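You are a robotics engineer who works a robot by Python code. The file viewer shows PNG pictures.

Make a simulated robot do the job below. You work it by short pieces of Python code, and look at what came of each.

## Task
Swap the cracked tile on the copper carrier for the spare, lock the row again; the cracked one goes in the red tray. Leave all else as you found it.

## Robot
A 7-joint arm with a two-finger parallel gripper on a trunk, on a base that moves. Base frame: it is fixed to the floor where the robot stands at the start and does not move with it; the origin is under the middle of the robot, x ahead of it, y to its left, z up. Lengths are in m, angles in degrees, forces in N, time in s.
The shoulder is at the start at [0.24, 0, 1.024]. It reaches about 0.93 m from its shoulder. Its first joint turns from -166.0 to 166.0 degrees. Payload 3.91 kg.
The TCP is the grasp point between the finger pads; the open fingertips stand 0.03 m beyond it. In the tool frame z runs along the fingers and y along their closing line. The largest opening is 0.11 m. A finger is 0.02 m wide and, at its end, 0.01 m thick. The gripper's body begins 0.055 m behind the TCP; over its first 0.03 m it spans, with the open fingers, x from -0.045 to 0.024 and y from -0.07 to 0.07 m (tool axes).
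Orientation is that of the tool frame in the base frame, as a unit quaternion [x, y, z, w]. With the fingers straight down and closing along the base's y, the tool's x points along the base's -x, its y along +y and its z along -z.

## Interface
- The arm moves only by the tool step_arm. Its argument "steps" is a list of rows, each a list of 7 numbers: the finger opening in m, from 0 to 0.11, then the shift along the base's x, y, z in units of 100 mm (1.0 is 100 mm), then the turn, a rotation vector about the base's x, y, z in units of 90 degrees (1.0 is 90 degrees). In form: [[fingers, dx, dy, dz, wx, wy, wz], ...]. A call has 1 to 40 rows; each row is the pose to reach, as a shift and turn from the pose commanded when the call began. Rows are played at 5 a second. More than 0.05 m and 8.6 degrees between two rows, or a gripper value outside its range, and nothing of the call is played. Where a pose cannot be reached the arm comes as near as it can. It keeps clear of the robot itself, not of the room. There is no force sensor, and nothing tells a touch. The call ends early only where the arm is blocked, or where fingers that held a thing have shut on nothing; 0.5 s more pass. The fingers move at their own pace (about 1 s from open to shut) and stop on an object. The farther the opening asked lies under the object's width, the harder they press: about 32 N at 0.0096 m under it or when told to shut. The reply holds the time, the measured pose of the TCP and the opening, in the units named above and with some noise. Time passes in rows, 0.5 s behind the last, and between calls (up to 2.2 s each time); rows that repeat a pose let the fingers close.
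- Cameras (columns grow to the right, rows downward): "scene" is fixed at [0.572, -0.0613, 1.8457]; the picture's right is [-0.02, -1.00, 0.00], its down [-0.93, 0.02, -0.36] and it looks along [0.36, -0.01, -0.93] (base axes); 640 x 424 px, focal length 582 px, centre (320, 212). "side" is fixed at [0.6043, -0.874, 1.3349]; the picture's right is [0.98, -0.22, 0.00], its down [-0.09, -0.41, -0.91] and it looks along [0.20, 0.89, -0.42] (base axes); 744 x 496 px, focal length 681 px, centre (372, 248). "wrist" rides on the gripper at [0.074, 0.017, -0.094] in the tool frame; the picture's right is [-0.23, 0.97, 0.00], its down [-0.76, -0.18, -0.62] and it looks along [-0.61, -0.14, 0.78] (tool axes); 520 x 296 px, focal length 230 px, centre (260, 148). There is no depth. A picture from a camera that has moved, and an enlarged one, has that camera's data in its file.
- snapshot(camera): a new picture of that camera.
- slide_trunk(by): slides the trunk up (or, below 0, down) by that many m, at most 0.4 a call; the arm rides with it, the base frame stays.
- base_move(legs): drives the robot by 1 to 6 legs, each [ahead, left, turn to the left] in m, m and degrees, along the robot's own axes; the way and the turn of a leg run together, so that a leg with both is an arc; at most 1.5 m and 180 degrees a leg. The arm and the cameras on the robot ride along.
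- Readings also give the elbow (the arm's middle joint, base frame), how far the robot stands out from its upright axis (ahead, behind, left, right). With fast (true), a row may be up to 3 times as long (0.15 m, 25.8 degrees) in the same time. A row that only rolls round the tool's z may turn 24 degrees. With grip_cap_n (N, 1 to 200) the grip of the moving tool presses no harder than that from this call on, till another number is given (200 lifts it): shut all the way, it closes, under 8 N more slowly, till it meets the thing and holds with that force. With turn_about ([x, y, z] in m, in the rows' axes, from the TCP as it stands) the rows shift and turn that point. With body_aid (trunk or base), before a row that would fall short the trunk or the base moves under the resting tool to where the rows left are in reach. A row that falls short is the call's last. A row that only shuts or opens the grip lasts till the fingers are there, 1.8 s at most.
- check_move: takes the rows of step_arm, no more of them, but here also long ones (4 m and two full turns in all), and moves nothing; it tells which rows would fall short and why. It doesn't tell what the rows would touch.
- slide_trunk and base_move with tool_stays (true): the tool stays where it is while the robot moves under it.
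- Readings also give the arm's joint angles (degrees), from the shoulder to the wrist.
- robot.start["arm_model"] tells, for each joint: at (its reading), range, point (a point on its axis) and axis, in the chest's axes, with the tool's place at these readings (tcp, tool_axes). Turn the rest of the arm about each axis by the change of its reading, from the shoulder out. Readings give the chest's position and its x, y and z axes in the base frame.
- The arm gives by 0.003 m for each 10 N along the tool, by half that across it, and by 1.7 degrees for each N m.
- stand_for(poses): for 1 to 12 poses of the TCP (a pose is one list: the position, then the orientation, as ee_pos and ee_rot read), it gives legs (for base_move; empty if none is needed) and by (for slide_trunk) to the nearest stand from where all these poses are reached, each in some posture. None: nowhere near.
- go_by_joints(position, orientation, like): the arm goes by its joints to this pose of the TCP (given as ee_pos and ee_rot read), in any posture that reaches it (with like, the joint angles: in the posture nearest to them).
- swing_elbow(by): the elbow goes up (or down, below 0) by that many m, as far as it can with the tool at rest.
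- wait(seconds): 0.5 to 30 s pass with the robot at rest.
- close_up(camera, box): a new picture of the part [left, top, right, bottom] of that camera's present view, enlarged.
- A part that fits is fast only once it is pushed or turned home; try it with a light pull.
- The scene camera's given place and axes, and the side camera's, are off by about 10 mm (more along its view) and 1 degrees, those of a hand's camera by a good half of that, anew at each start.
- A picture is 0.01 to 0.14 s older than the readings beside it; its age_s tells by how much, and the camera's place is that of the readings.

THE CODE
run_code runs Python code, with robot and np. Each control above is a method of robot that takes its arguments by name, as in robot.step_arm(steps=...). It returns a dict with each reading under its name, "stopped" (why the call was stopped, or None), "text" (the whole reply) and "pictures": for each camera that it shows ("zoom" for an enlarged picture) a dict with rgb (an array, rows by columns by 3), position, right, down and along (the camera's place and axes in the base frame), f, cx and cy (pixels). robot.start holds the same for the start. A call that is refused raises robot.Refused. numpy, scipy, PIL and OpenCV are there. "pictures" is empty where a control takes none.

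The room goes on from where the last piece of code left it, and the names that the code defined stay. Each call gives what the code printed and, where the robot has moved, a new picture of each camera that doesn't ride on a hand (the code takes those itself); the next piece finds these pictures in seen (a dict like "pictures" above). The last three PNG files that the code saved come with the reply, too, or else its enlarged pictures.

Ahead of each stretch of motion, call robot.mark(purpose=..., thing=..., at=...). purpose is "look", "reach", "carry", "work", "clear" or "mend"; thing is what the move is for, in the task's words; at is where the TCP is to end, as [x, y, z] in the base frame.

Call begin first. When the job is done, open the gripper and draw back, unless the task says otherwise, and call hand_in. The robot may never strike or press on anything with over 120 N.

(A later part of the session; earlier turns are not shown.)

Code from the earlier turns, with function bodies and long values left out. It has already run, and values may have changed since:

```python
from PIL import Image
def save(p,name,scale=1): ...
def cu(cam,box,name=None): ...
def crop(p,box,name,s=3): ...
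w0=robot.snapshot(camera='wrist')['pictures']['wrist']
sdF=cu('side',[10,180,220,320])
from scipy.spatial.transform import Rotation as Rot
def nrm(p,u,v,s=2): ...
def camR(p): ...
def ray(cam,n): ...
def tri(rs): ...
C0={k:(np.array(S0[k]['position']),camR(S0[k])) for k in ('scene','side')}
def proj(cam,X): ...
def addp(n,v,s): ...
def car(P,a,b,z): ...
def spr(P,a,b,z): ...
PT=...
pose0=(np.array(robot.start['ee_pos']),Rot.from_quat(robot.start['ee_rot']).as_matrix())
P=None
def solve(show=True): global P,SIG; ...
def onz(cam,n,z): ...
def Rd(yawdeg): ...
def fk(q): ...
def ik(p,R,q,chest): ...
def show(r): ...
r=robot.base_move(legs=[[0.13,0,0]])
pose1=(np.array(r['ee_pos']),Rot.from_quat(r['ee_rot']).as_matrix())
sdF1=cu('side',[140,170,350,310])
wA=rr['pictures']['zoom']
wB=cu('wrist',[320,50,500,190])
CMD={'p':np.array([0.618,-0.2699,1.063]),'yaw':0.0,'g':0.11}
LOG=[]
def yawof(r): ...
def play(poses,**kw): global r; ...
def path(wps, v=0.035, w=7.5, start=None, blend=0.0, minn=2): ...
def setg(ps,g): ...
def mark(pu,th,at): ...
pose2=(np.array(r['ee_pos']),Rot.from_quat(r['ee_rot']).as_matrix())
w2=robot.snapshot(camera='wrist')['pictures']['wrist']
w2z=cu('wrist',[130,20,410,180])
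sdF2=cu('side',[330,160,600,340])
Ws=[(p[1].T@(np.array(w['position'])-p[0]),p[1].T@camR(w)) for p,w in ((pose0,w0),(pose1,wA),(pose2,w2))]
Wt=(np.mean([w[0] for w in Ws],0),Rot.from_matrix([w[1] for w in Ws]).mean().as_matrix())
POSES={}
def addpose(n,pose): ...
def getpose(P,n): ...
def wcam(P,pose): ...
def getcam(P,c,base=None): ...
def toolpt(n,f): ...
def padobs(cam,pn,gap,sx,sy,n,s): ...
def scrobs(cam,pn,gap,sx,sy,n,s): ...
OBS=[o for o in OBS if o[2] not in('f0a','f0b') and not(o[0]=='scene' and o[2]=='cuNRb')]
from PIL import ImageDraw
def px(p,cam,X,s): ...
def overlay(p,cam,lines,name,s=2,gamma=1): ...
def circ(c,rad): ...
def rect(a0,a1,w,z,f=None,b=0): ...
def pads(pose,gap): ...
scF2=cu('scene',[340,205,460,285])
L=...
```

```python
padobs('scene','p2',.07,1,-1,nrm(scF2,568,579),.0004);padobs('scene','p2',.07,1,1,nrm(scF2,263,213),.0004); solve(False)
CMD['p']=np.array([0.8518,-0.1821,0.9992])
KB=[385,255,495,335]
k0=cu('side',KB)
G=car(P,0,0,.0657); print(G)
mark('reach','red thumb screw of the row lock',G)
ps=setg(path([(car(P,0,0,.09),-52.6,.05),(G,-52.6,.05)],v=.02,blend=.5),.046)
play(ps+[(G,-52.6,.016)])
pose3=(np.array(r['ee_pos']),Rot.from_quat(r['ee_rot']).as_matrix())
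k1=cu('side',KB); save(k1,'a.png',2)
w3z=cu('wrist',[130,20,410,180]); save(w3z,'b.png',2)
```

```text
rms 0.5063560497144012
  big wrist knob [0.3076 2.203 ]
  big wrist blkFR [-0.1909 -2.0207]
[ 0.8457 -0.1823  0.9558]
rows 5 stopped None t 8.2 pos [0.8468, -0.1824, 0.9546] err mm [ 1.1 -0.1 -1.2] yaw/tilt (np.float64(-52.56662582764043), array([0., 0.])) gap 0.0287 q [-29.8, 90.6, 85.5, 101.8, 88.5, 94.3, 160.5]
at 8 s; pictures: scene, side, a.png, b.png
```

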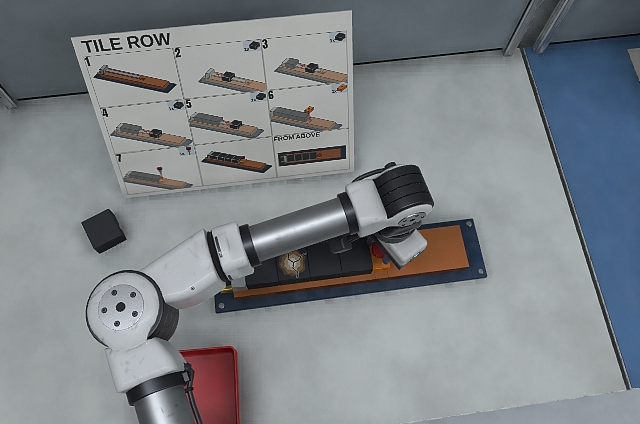

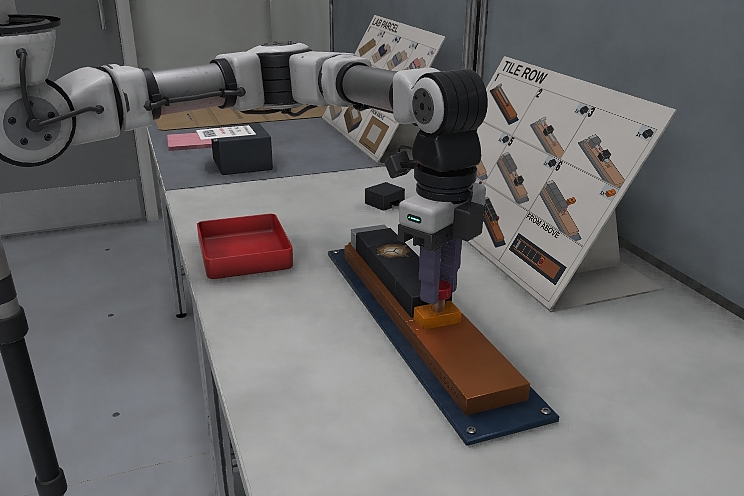

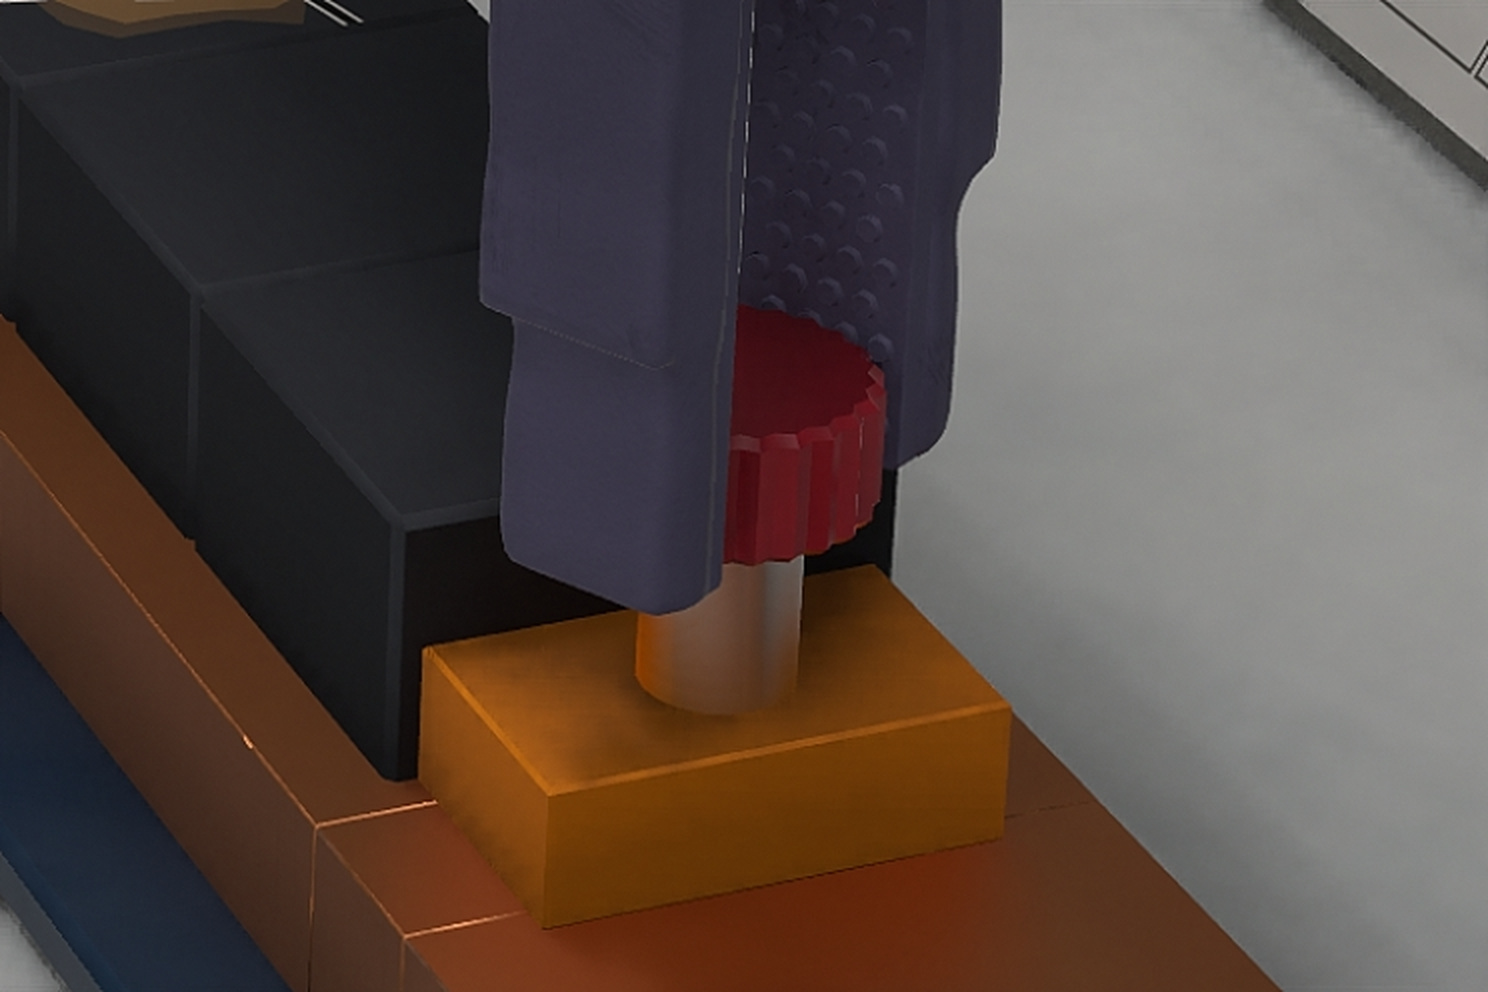

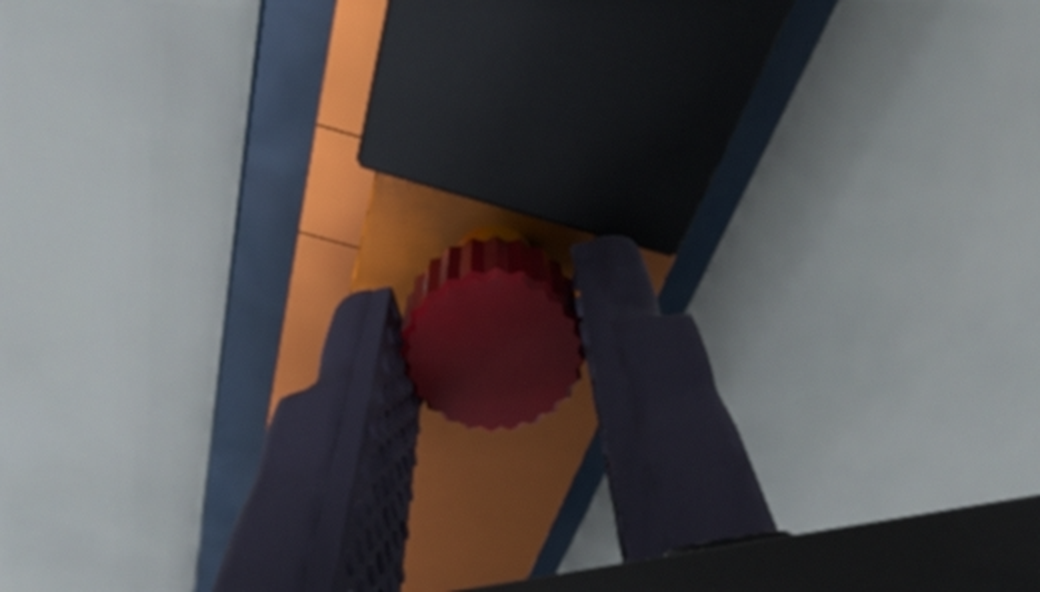

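```python
I3=(np.zeros(3),np.eye(3))
print('knob in tool',onz(wcam(P,I3),nrm(w3z,494,349),.0165))
mark('work','unscrew the red thumb screw',G+[0,0,.001])
ps=path([(G+[0,0,.001],97.8,.016)],w=20)
try: play(ps)
except robot.Refused as e:
    print('refused',e)
k2=cu('side',KB); save(k2,'a.png',2)
w4z=cu('wrist',[130,20,410,180]); save(w4z,'b.png',2)
```

```text
knob in tool [0.0017 0.0004 0.0165]
rows 10 stopped None t 10.7 pos [0.8466, -0.1821, 0.9551] err mm [ 0.9  0.2 -1.7] yaw/tilt (np.float64(97.86528735081559), array([ 0., -0.])) gap 0.0287 q [-30.1, 92.3, 86.6, 102.0, 87.1, 92.8, 10.1]
at 11 s; pictures: scene, side, a.png, b.png
```

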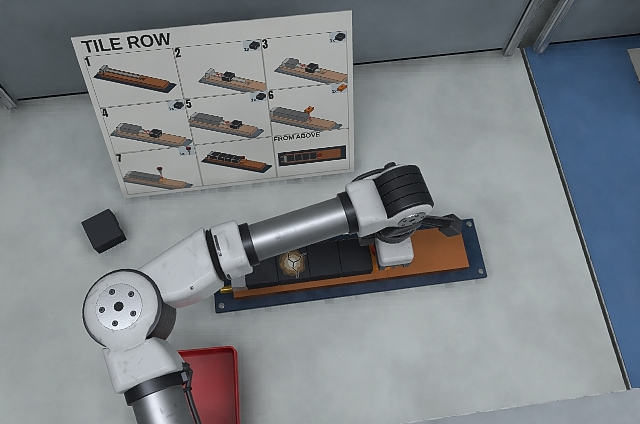

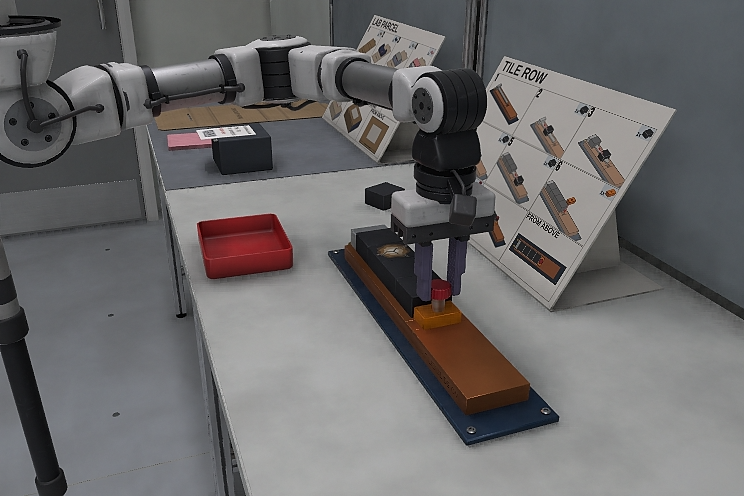

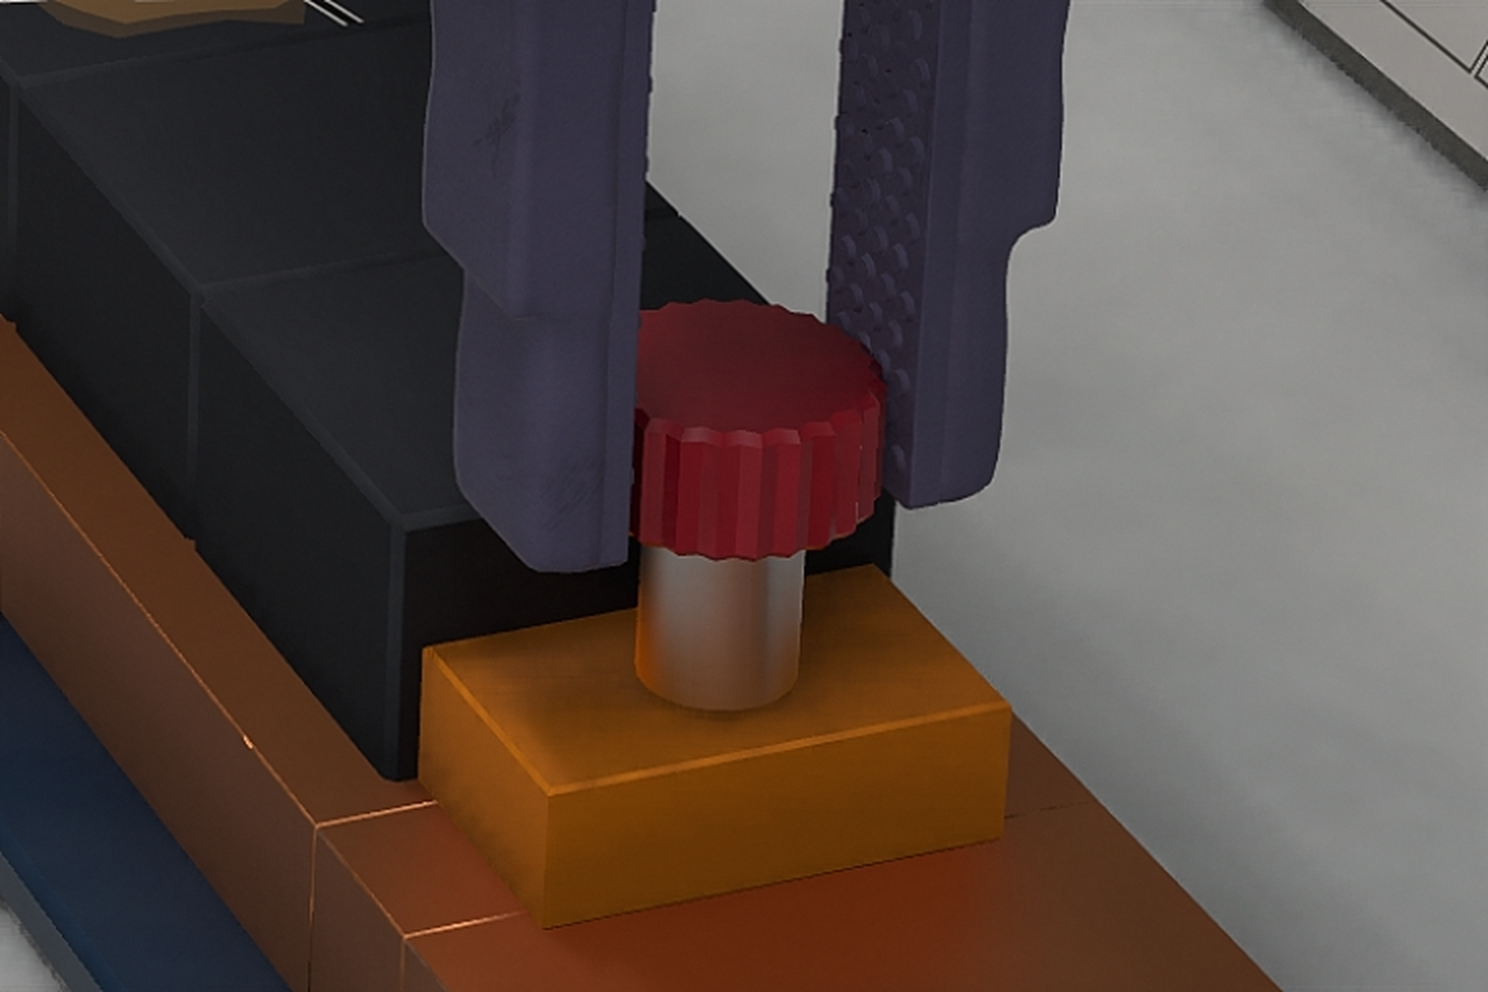

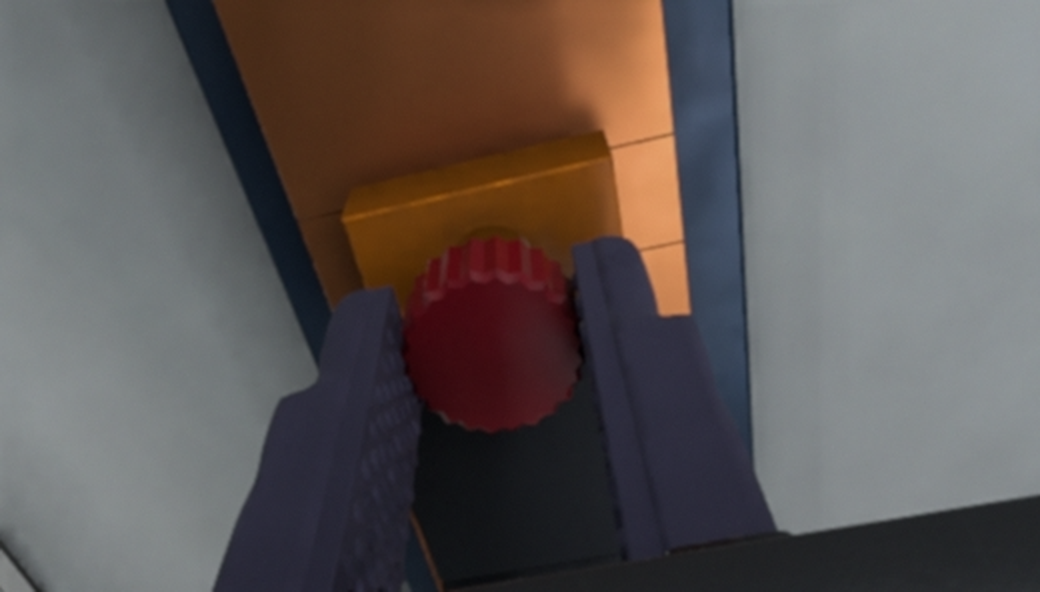

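```python
def rp(r): return (np.array(r['ee_pos']),Rot.from_quat(r['ee_rot']).as_matrix())
pose4=rp(r)
mark('work','unscrew the red thumb screw',G+[0,0,.003])
play(path([(G+[0,0,.003],276,.016)],w=22))
pose5=rp(r)
k3=cu('side',KB); save(k3,'a.png',2)
w5z=cu('wrist',[130,20,410,180]); save(w5z,'b.png',2)
```

```text
rows 10 stopped None t 13.0 pos [0.8472, -0.1822, 0.9569] err mm [ 1.5  0.1 -1.9] yaw/tilt (np.float64(-83.99992554243337), array([0.0767, 0.0852])) gap 0.0287 q [-30.1, 96.6, 90.0, 101.8, 83.6, 88.6, -167.8]
at 13 s; pictures: scene, side, a.png, b.png
```

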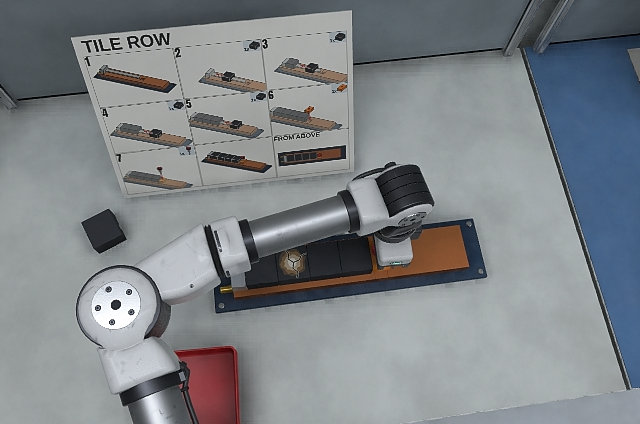

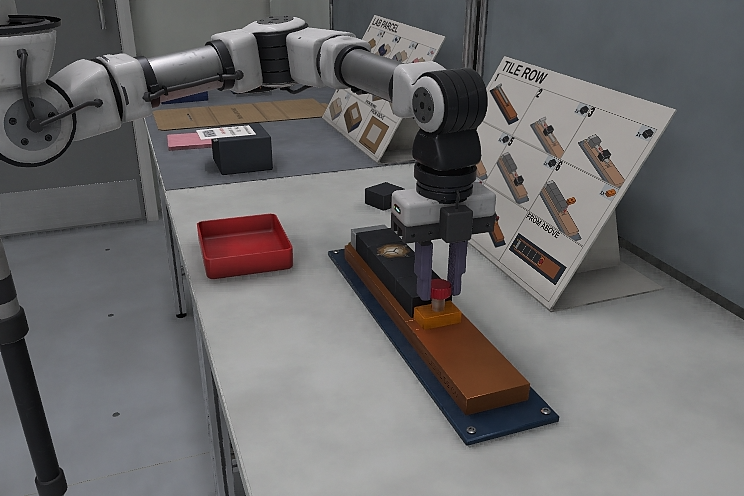

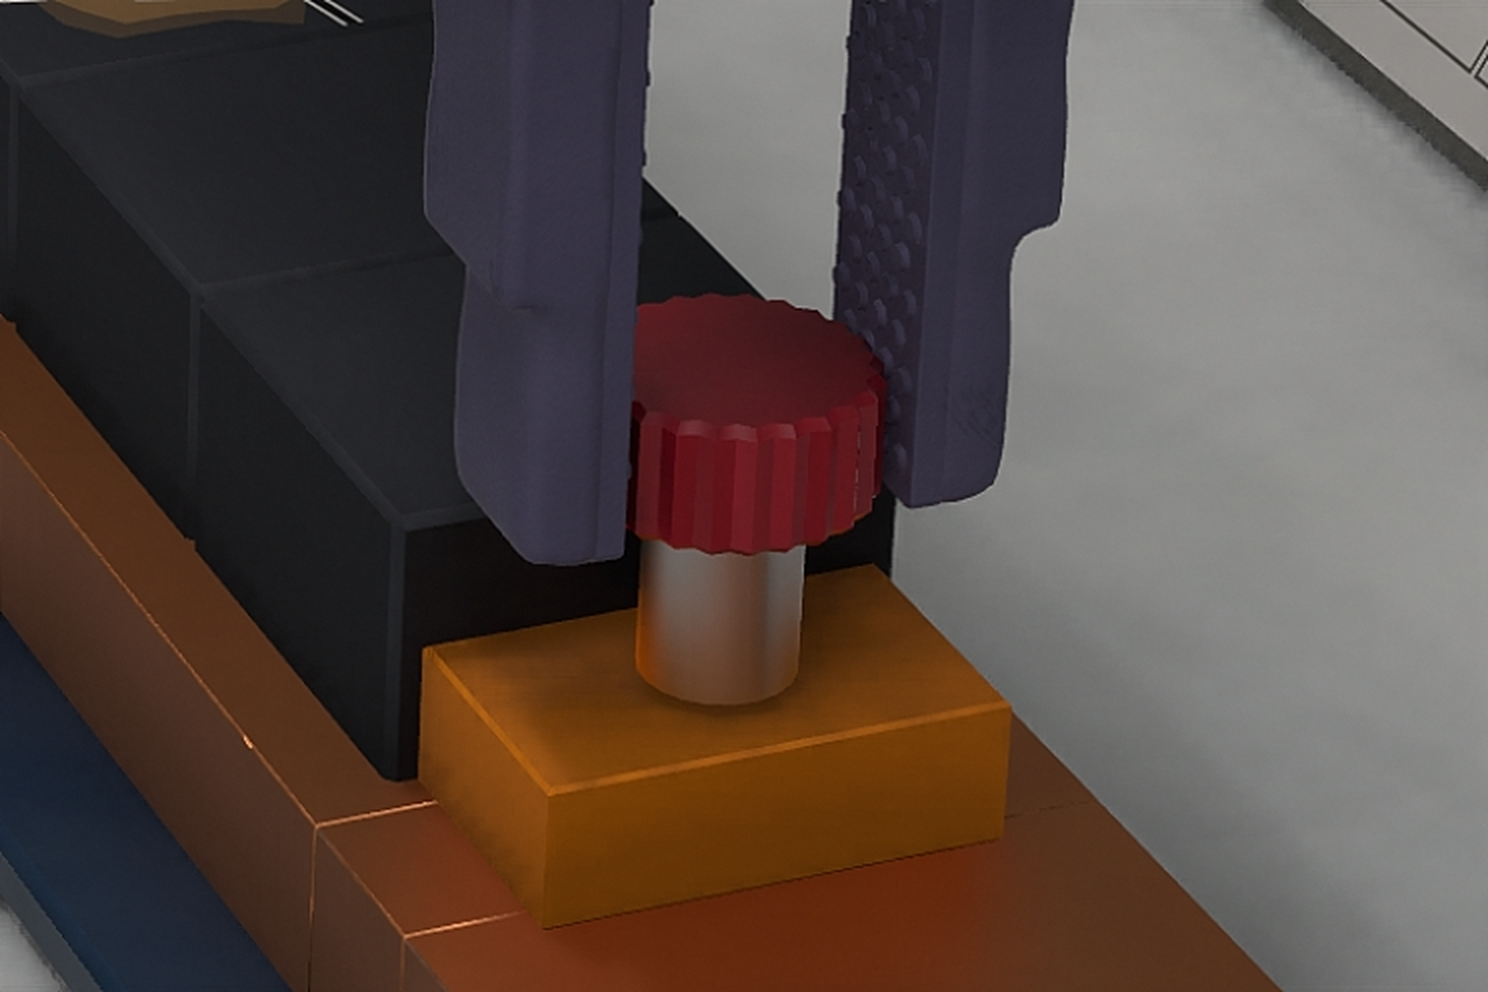

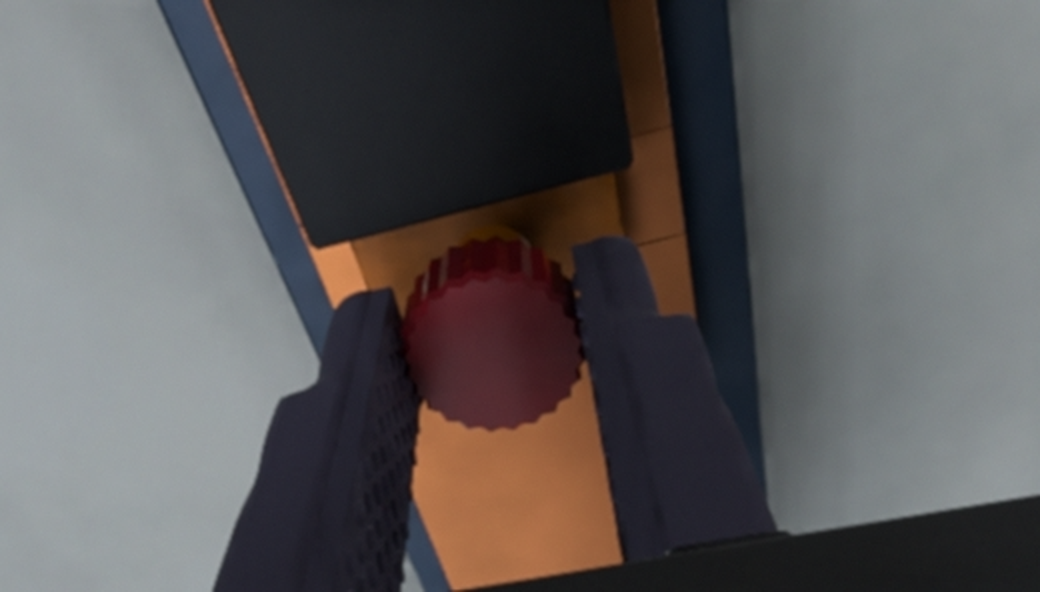

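```python
def regrip(p,yaw,gopen=.042,gshut=.016,**kw):
    ps=[(CMD['p'].copy(),CMD['yaw'],gopen)]+setg(path([(p,yaw,gopen)],w=23.5),gopen)+[(p,yaw,gshut)]
    return ps
G1=G+[0.0003,0,.0012]
mark('work','unscrew the red thumb screw',G1+[0,0,.003])
ps=regrip(G1,-59)+path([(G1+[0,0,.003],276,.016)],w=23,start=(G1,-59,.016))
play(ps)
k4=cu('side',KB); save(k4,'a.png',2)
w6z=cu('wrist',[130,20,410,180]); save(w6z,'b.png',2)
```

```text
rows 35 stopped None t 21.6 pos [0.8474, -0.1806, 0.9587] err mm [ 1.4  1.7 -1.3] yaw/tilt (np.float64(-83.67624156094872), array([0.0764, 0.0854])) gap 0.0285 q [-30.2, 96.6, 89.7, 102.0, 83.7, 89.0, -168.1]
at 22 s; pictures: scene, side, a.png, b.png
```

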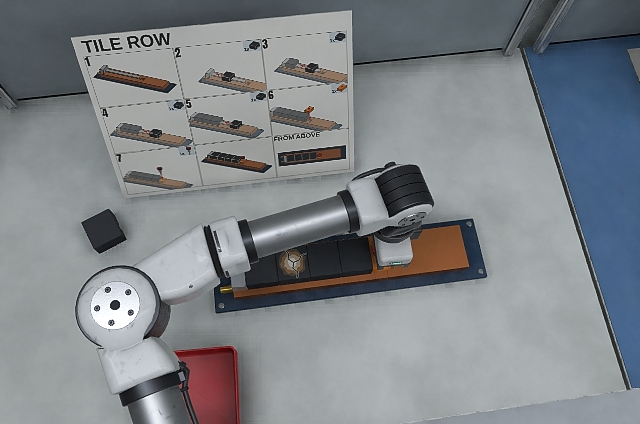

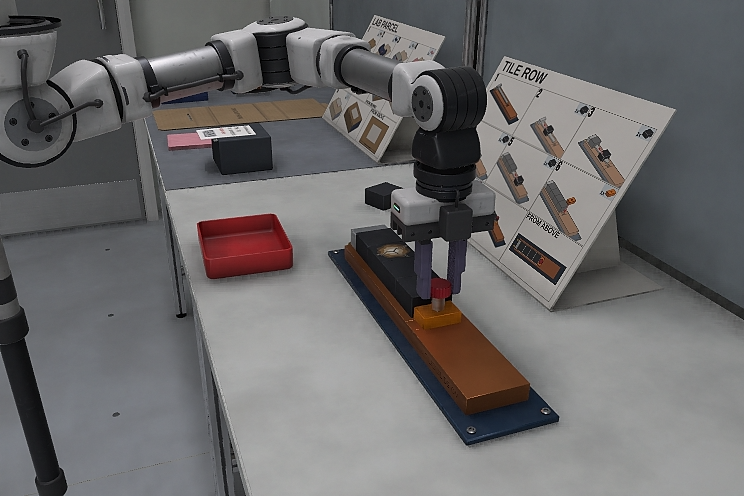

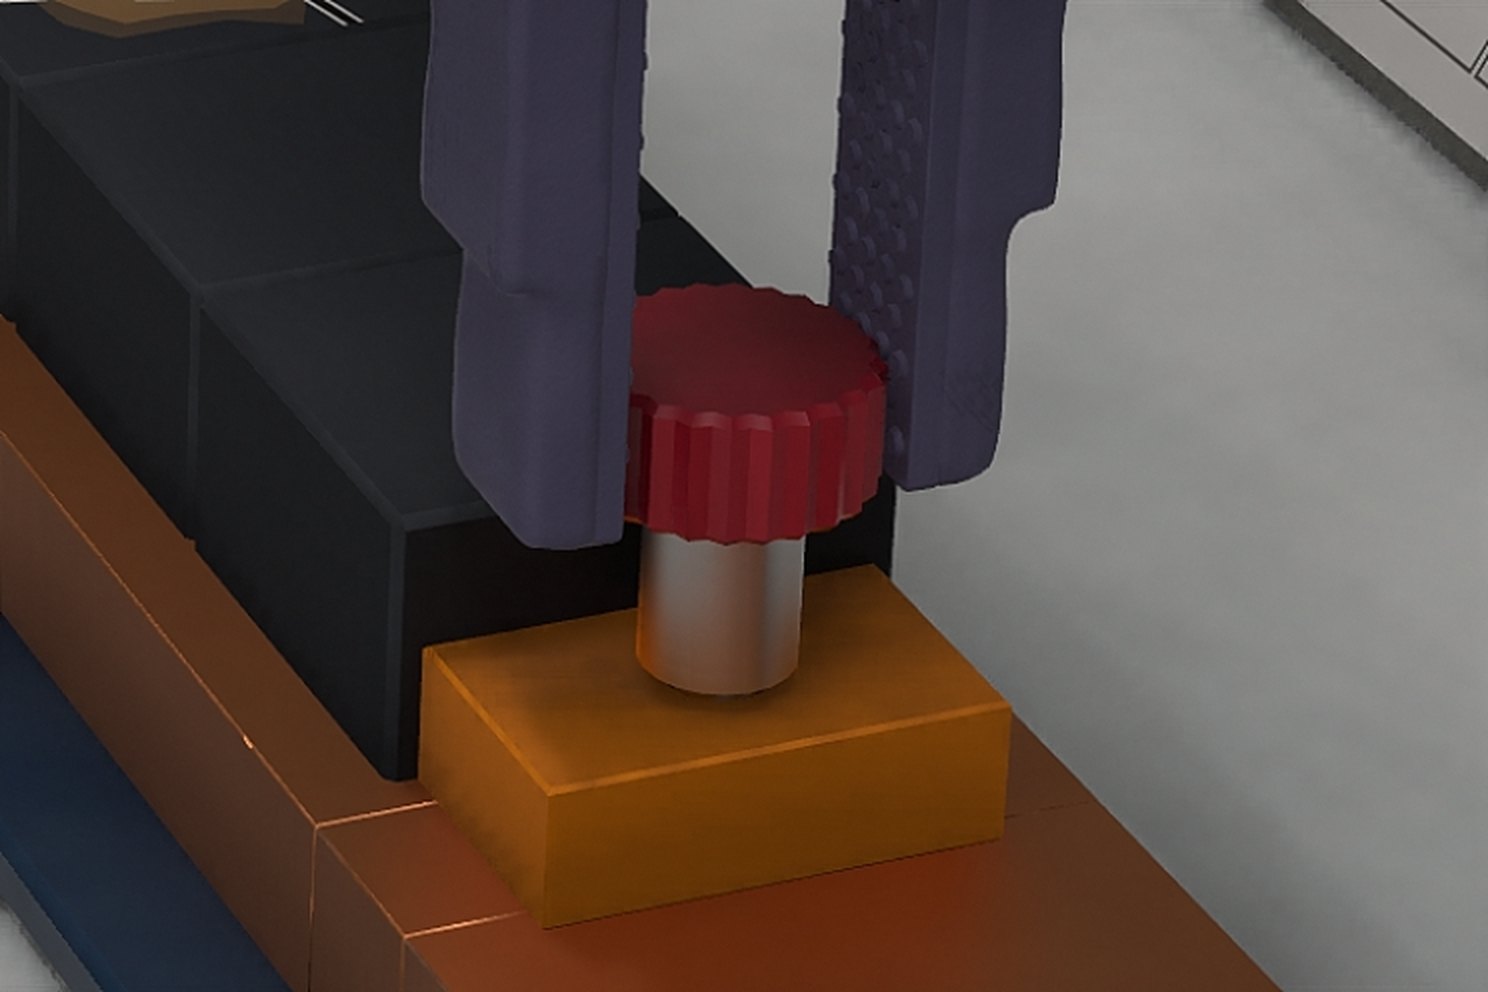

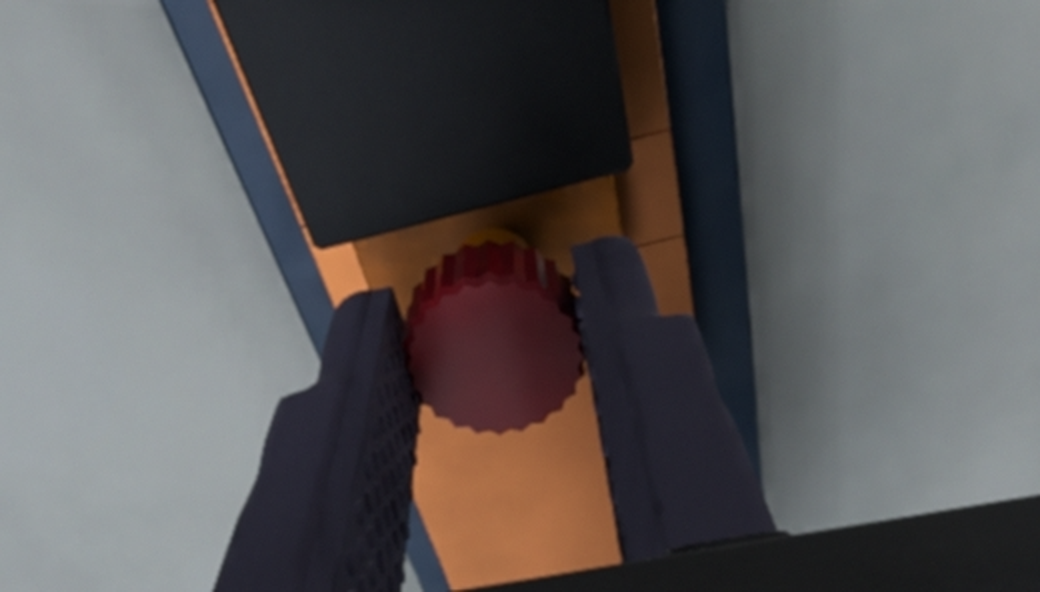

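```python
def knobz(p):
    a=p['rgb'].astype(float); m=(a[...,0]>1.8*a[...,1])&(a[...,2]>a[...,1])&(a[...,0]>40)
    ys=[np.where(m[:,x])[0] for x in range(365,385)]
    return np.mean([y.min() for y in ys]),np.mean([y.max() for y in ys])
cd=getcam(P,'side'); ppm=(px(k0,cd,car(P,0,0,.04),1)-px(k0,cd,car(P,0,0,.041),1))[1]
def rise(p): return (np.array(knobz(k0))-knobz(p))/ppm
print(ppm,[rise(k) for k in (k2,k3,k4)])
G1=G+[0.0007,0.0003,.0022]
mark('work','unscrew the red thumb screw',G1+[0,0,.003])
play(regrip(G1,-59)+path([(G1+[0,0,.003],276,.016)],w=23,start=(G1,-59,.016)))
k5=cu('side',KB); save(k5,'a.png',2); print(rise(k5))
```

```text
4.510442267765825 [array([0.4102, 0.4767]), array([0.9866, 1.164 ]), array([2.1617, 2.2282])]
rows 35 stopped None t 30.2 pos [0.8454, -0.1812, 0.9607] err mm [-1.   0.8 -0.3] yaw/tilt (np.float64(-83.67629851300234), array([0., 0.])) gap 0.0281 q [-30.1, 96.5, 89.6, 101.7, 83.4, 89.1, -167.8]
[3.1926 3.4032]
at 30 s; pictures: scene, side, a.png
```

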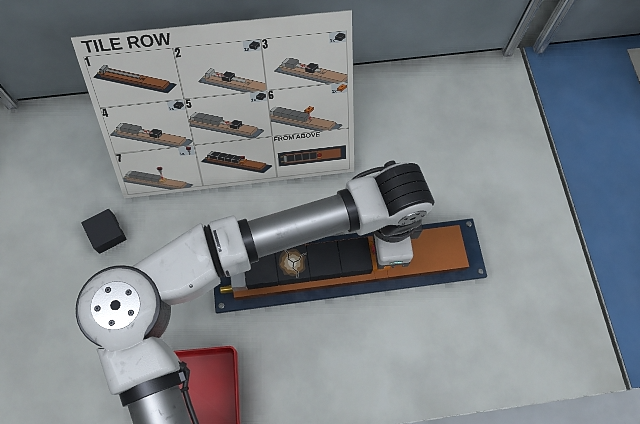

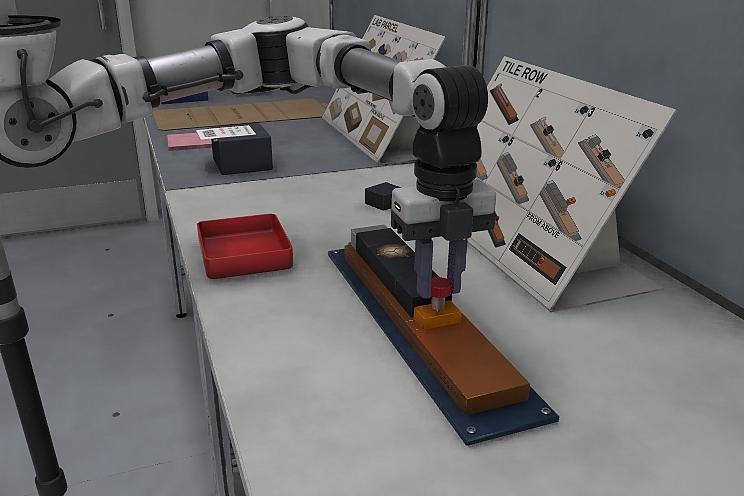

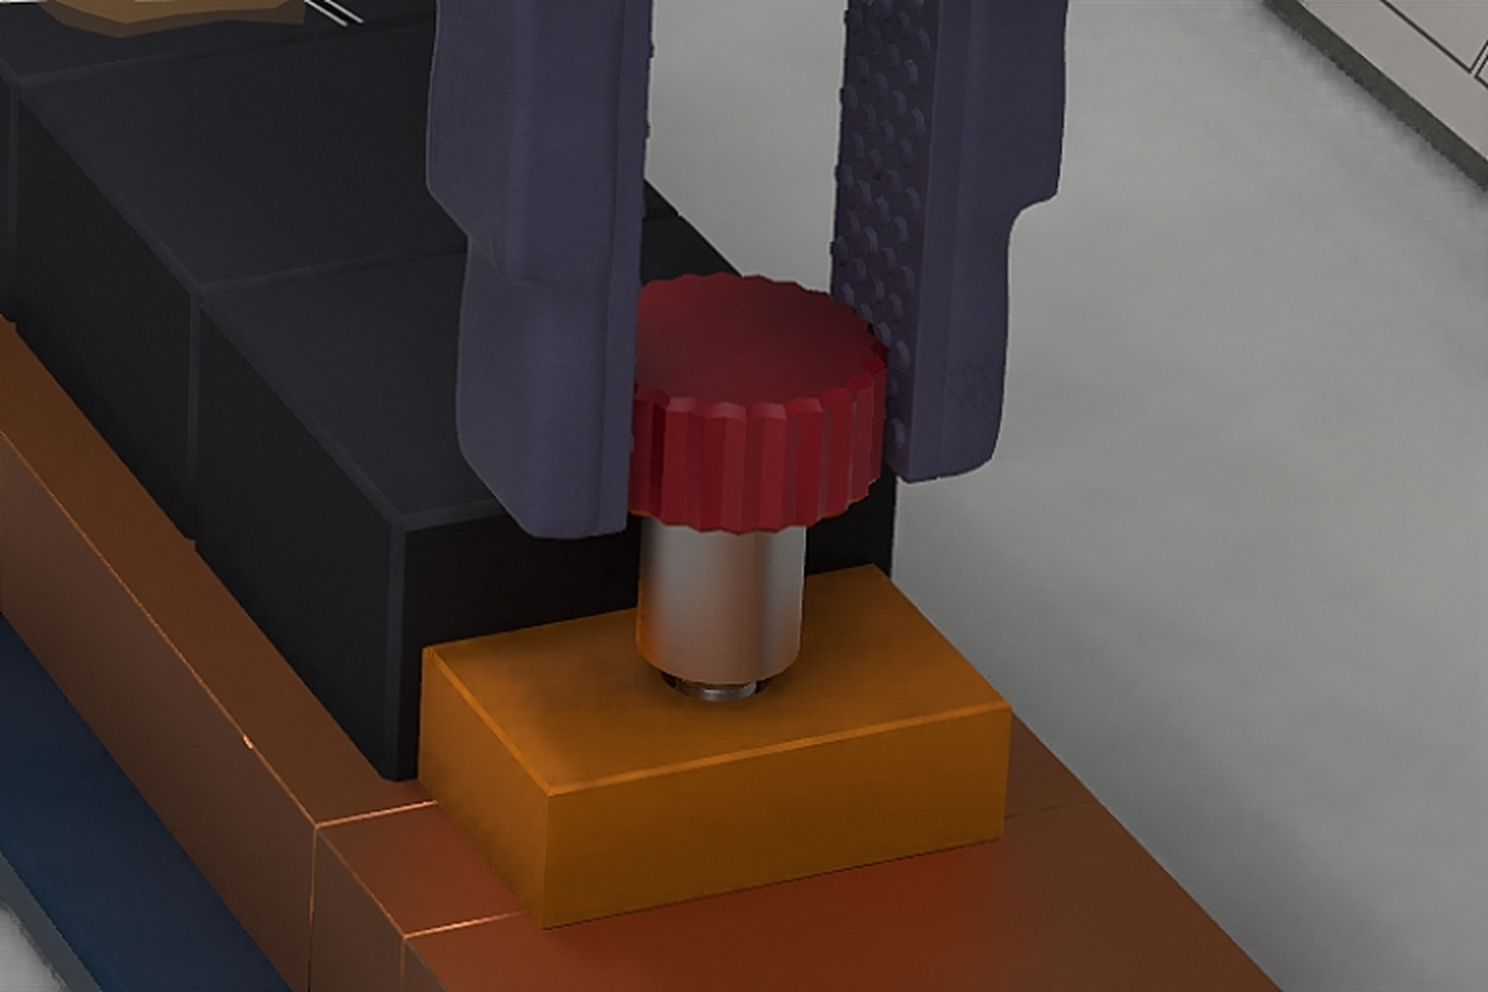

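```python
G1=G+[0.0006,0.0003,.0033]
mark('work','unscrew the red thumb screw',G1+[0,0,.003])
play(regrip(G1,-59)+path([(G1+[0,0,.003],276,.016)],w=23,start=(G1,-59,.016)))
k6=cu('side',KB); save(k6,'a.png',2); print(rise(k6))
```

```text
rows 35 stopped None t 38.6 pos [0.8476, -0.1831, 0.9597] err mm [ 1.3 -1.1 -2.4] yaw/tilt (np.float64(-83.92329094564411), array([-0.0766, -0.0852])) gap 0.0278 q [-30.3, 96.6, 89.6, 101.8, 83.4, 89.1, -167.6]
[4.3122 4.6004]
at 39 s; pictures: scene, side, a.png
```

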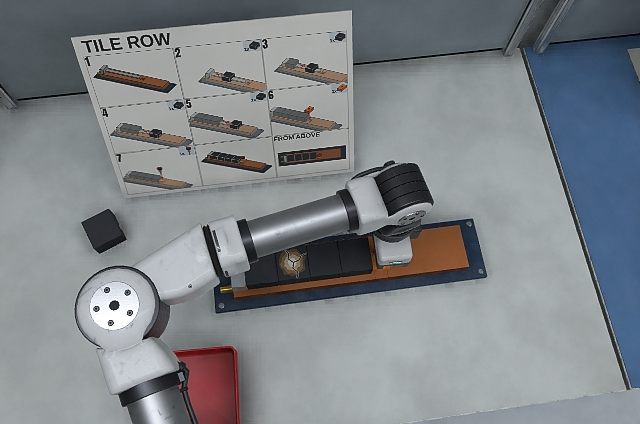

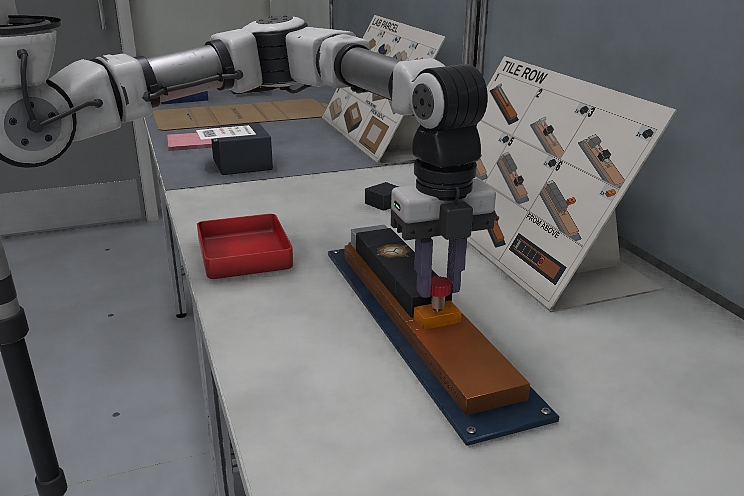

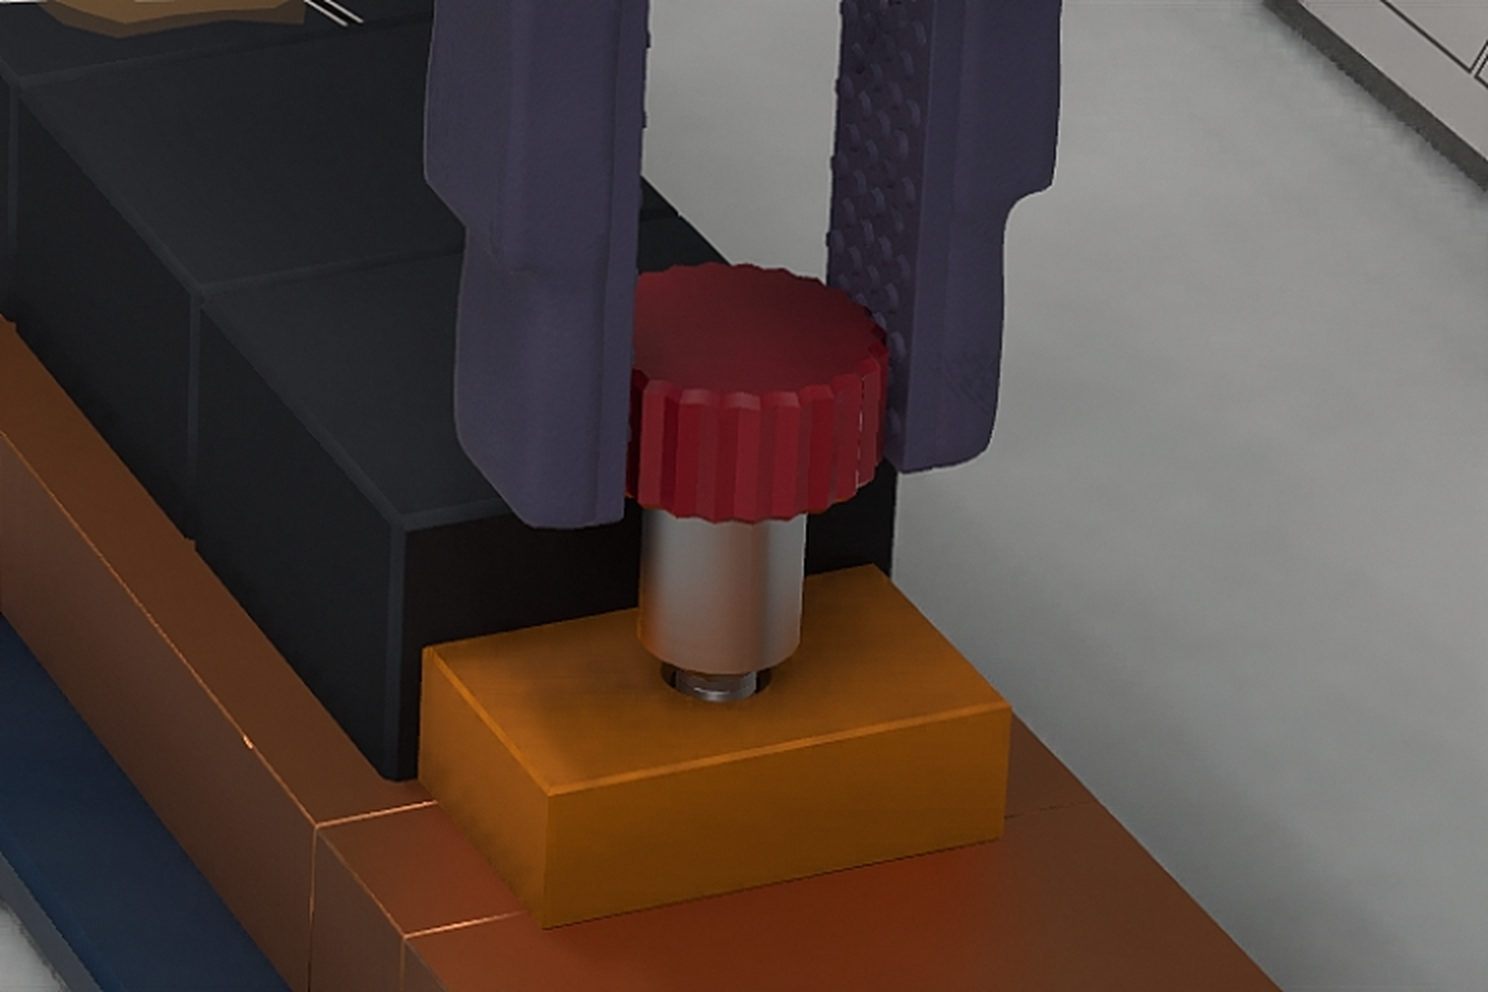

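```python
G1=G+[0.0006,0.0003,.0044]
mark('work','unscrew the red thumb screw',G1+[0,0,.003])
play(regrip(G1,-59)+path([(G1+[0,0,.0026],97.8,.016)],w=23,start=(G1,-59,.016)))
k7=cu('side',KB); save(k7,'a.png',2); print(rise(k7))
```

```text
rows 27 stopped None t 45.6 pos [0.8461, -0.1821, 0.9609] err mm [-0.2 -0.1 -1.9] yaw/tilt (np.float64(97.86528735081559), array([ 0., -0.])) gap 0.0281 q [-30.1, 92.1, 85.9, 102.0, 87.1, 93.5, 10.1]
[7.1057 7.66  ]
at 46 s; pictures: scene, side, a.png
```

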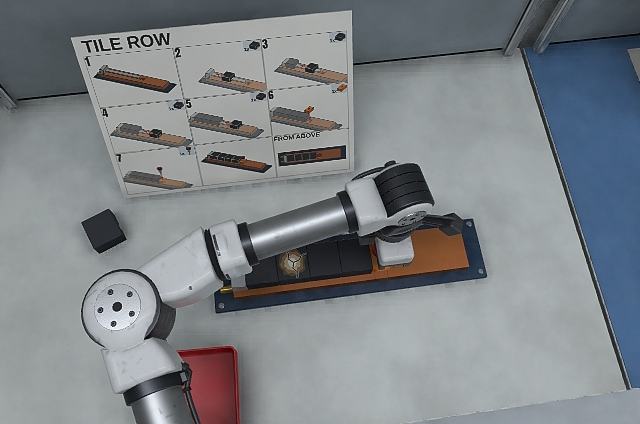

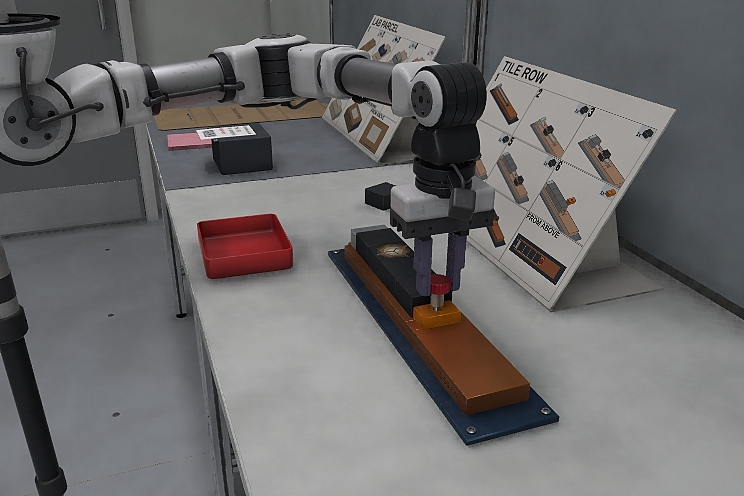

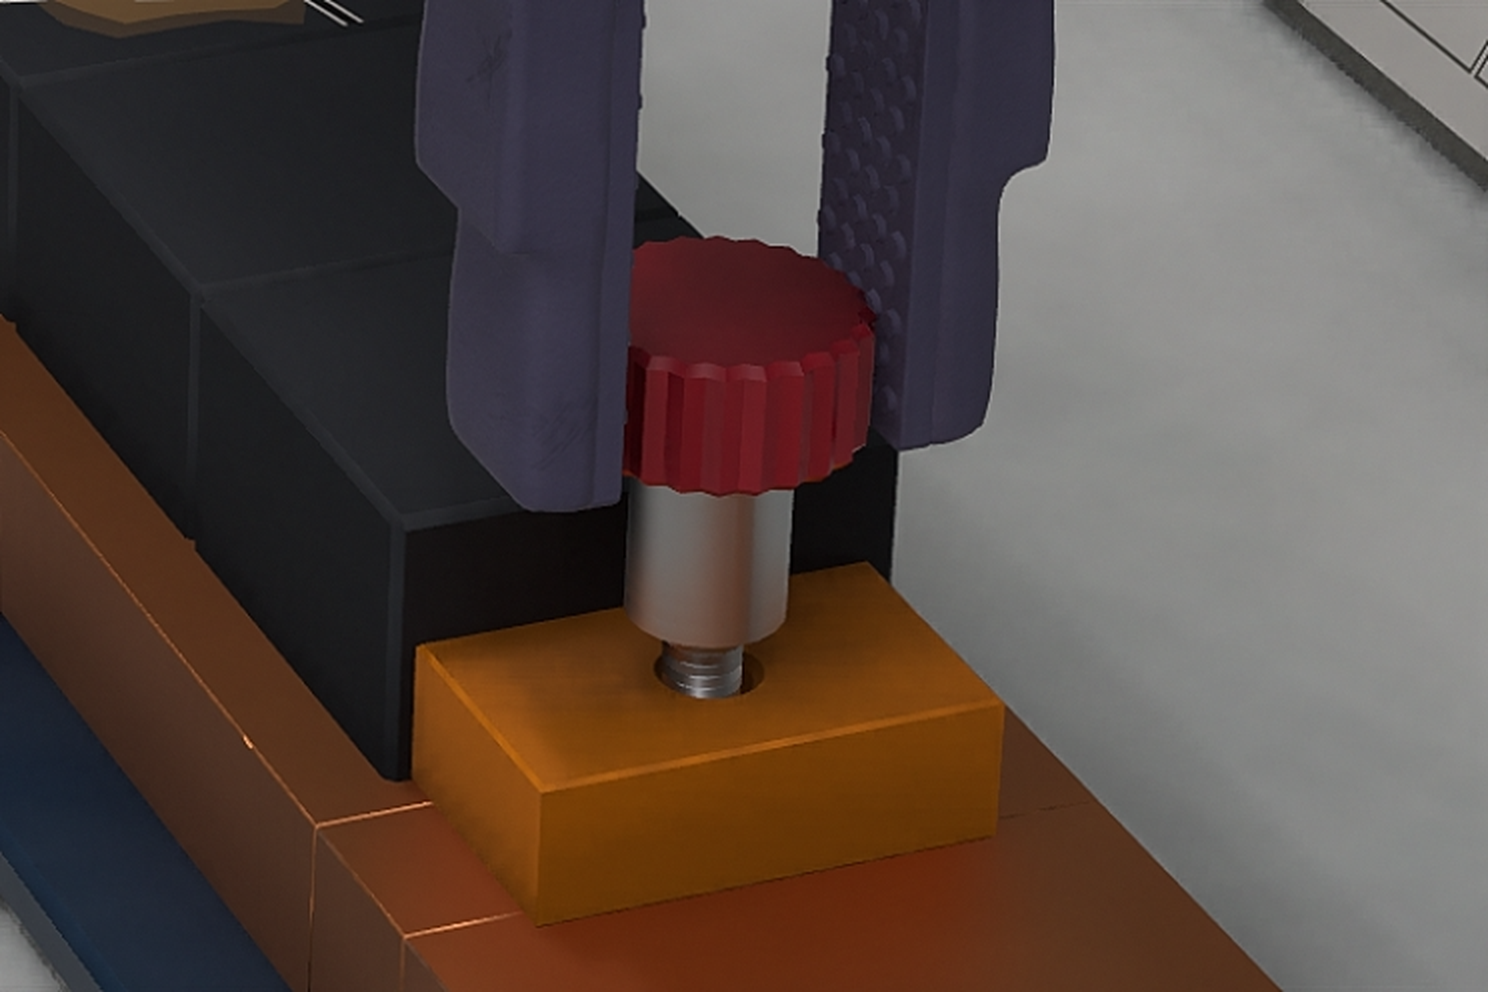

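```python
Y=97.8
B=np.array([0.8468,-0.1823,0.9240])
mark('reach','orange lock block with the loose screw in it',B)
p1=np.array([0.8470,-0.1822,0.9610])
ps=[(p1,Y,.016),(p1,Y,.072)]+path([(B,Y,.072)],v=.018,start=(p1,Y,.072))
play(ps)
pose8=(CMD['p'].copy(),Rd(Y).as_matrix())
k8=cu('side',KB); save(k8,'a.png',2); print(rise(k8))
w8z=cu('wrist',[130,20,410,180]); overlay(w8z,wcam(P,pose8),[rect(-.015,.015,.025,P['bH']),rect(P['aR'],P['aL'],P['W'],0),rect(-.011,.011,P['W'],0)],'b.png',3)
```

```text
rows 6 stopped None t 47.8 pos [0.8452, -0.1823, 0.9241] err mm [-1.6  0.   0.1] yaw/tilt (np.float64(97.86534409821697), array([-0.0753, -0.0864])) gap 0.0718 q [-30.1, 89.4, 89.4, 102.2, 90.3, 90.6, 10.0]
[4.4674 4.9995]
at 48 s; pictures: scene, side, a.png, b.png
```

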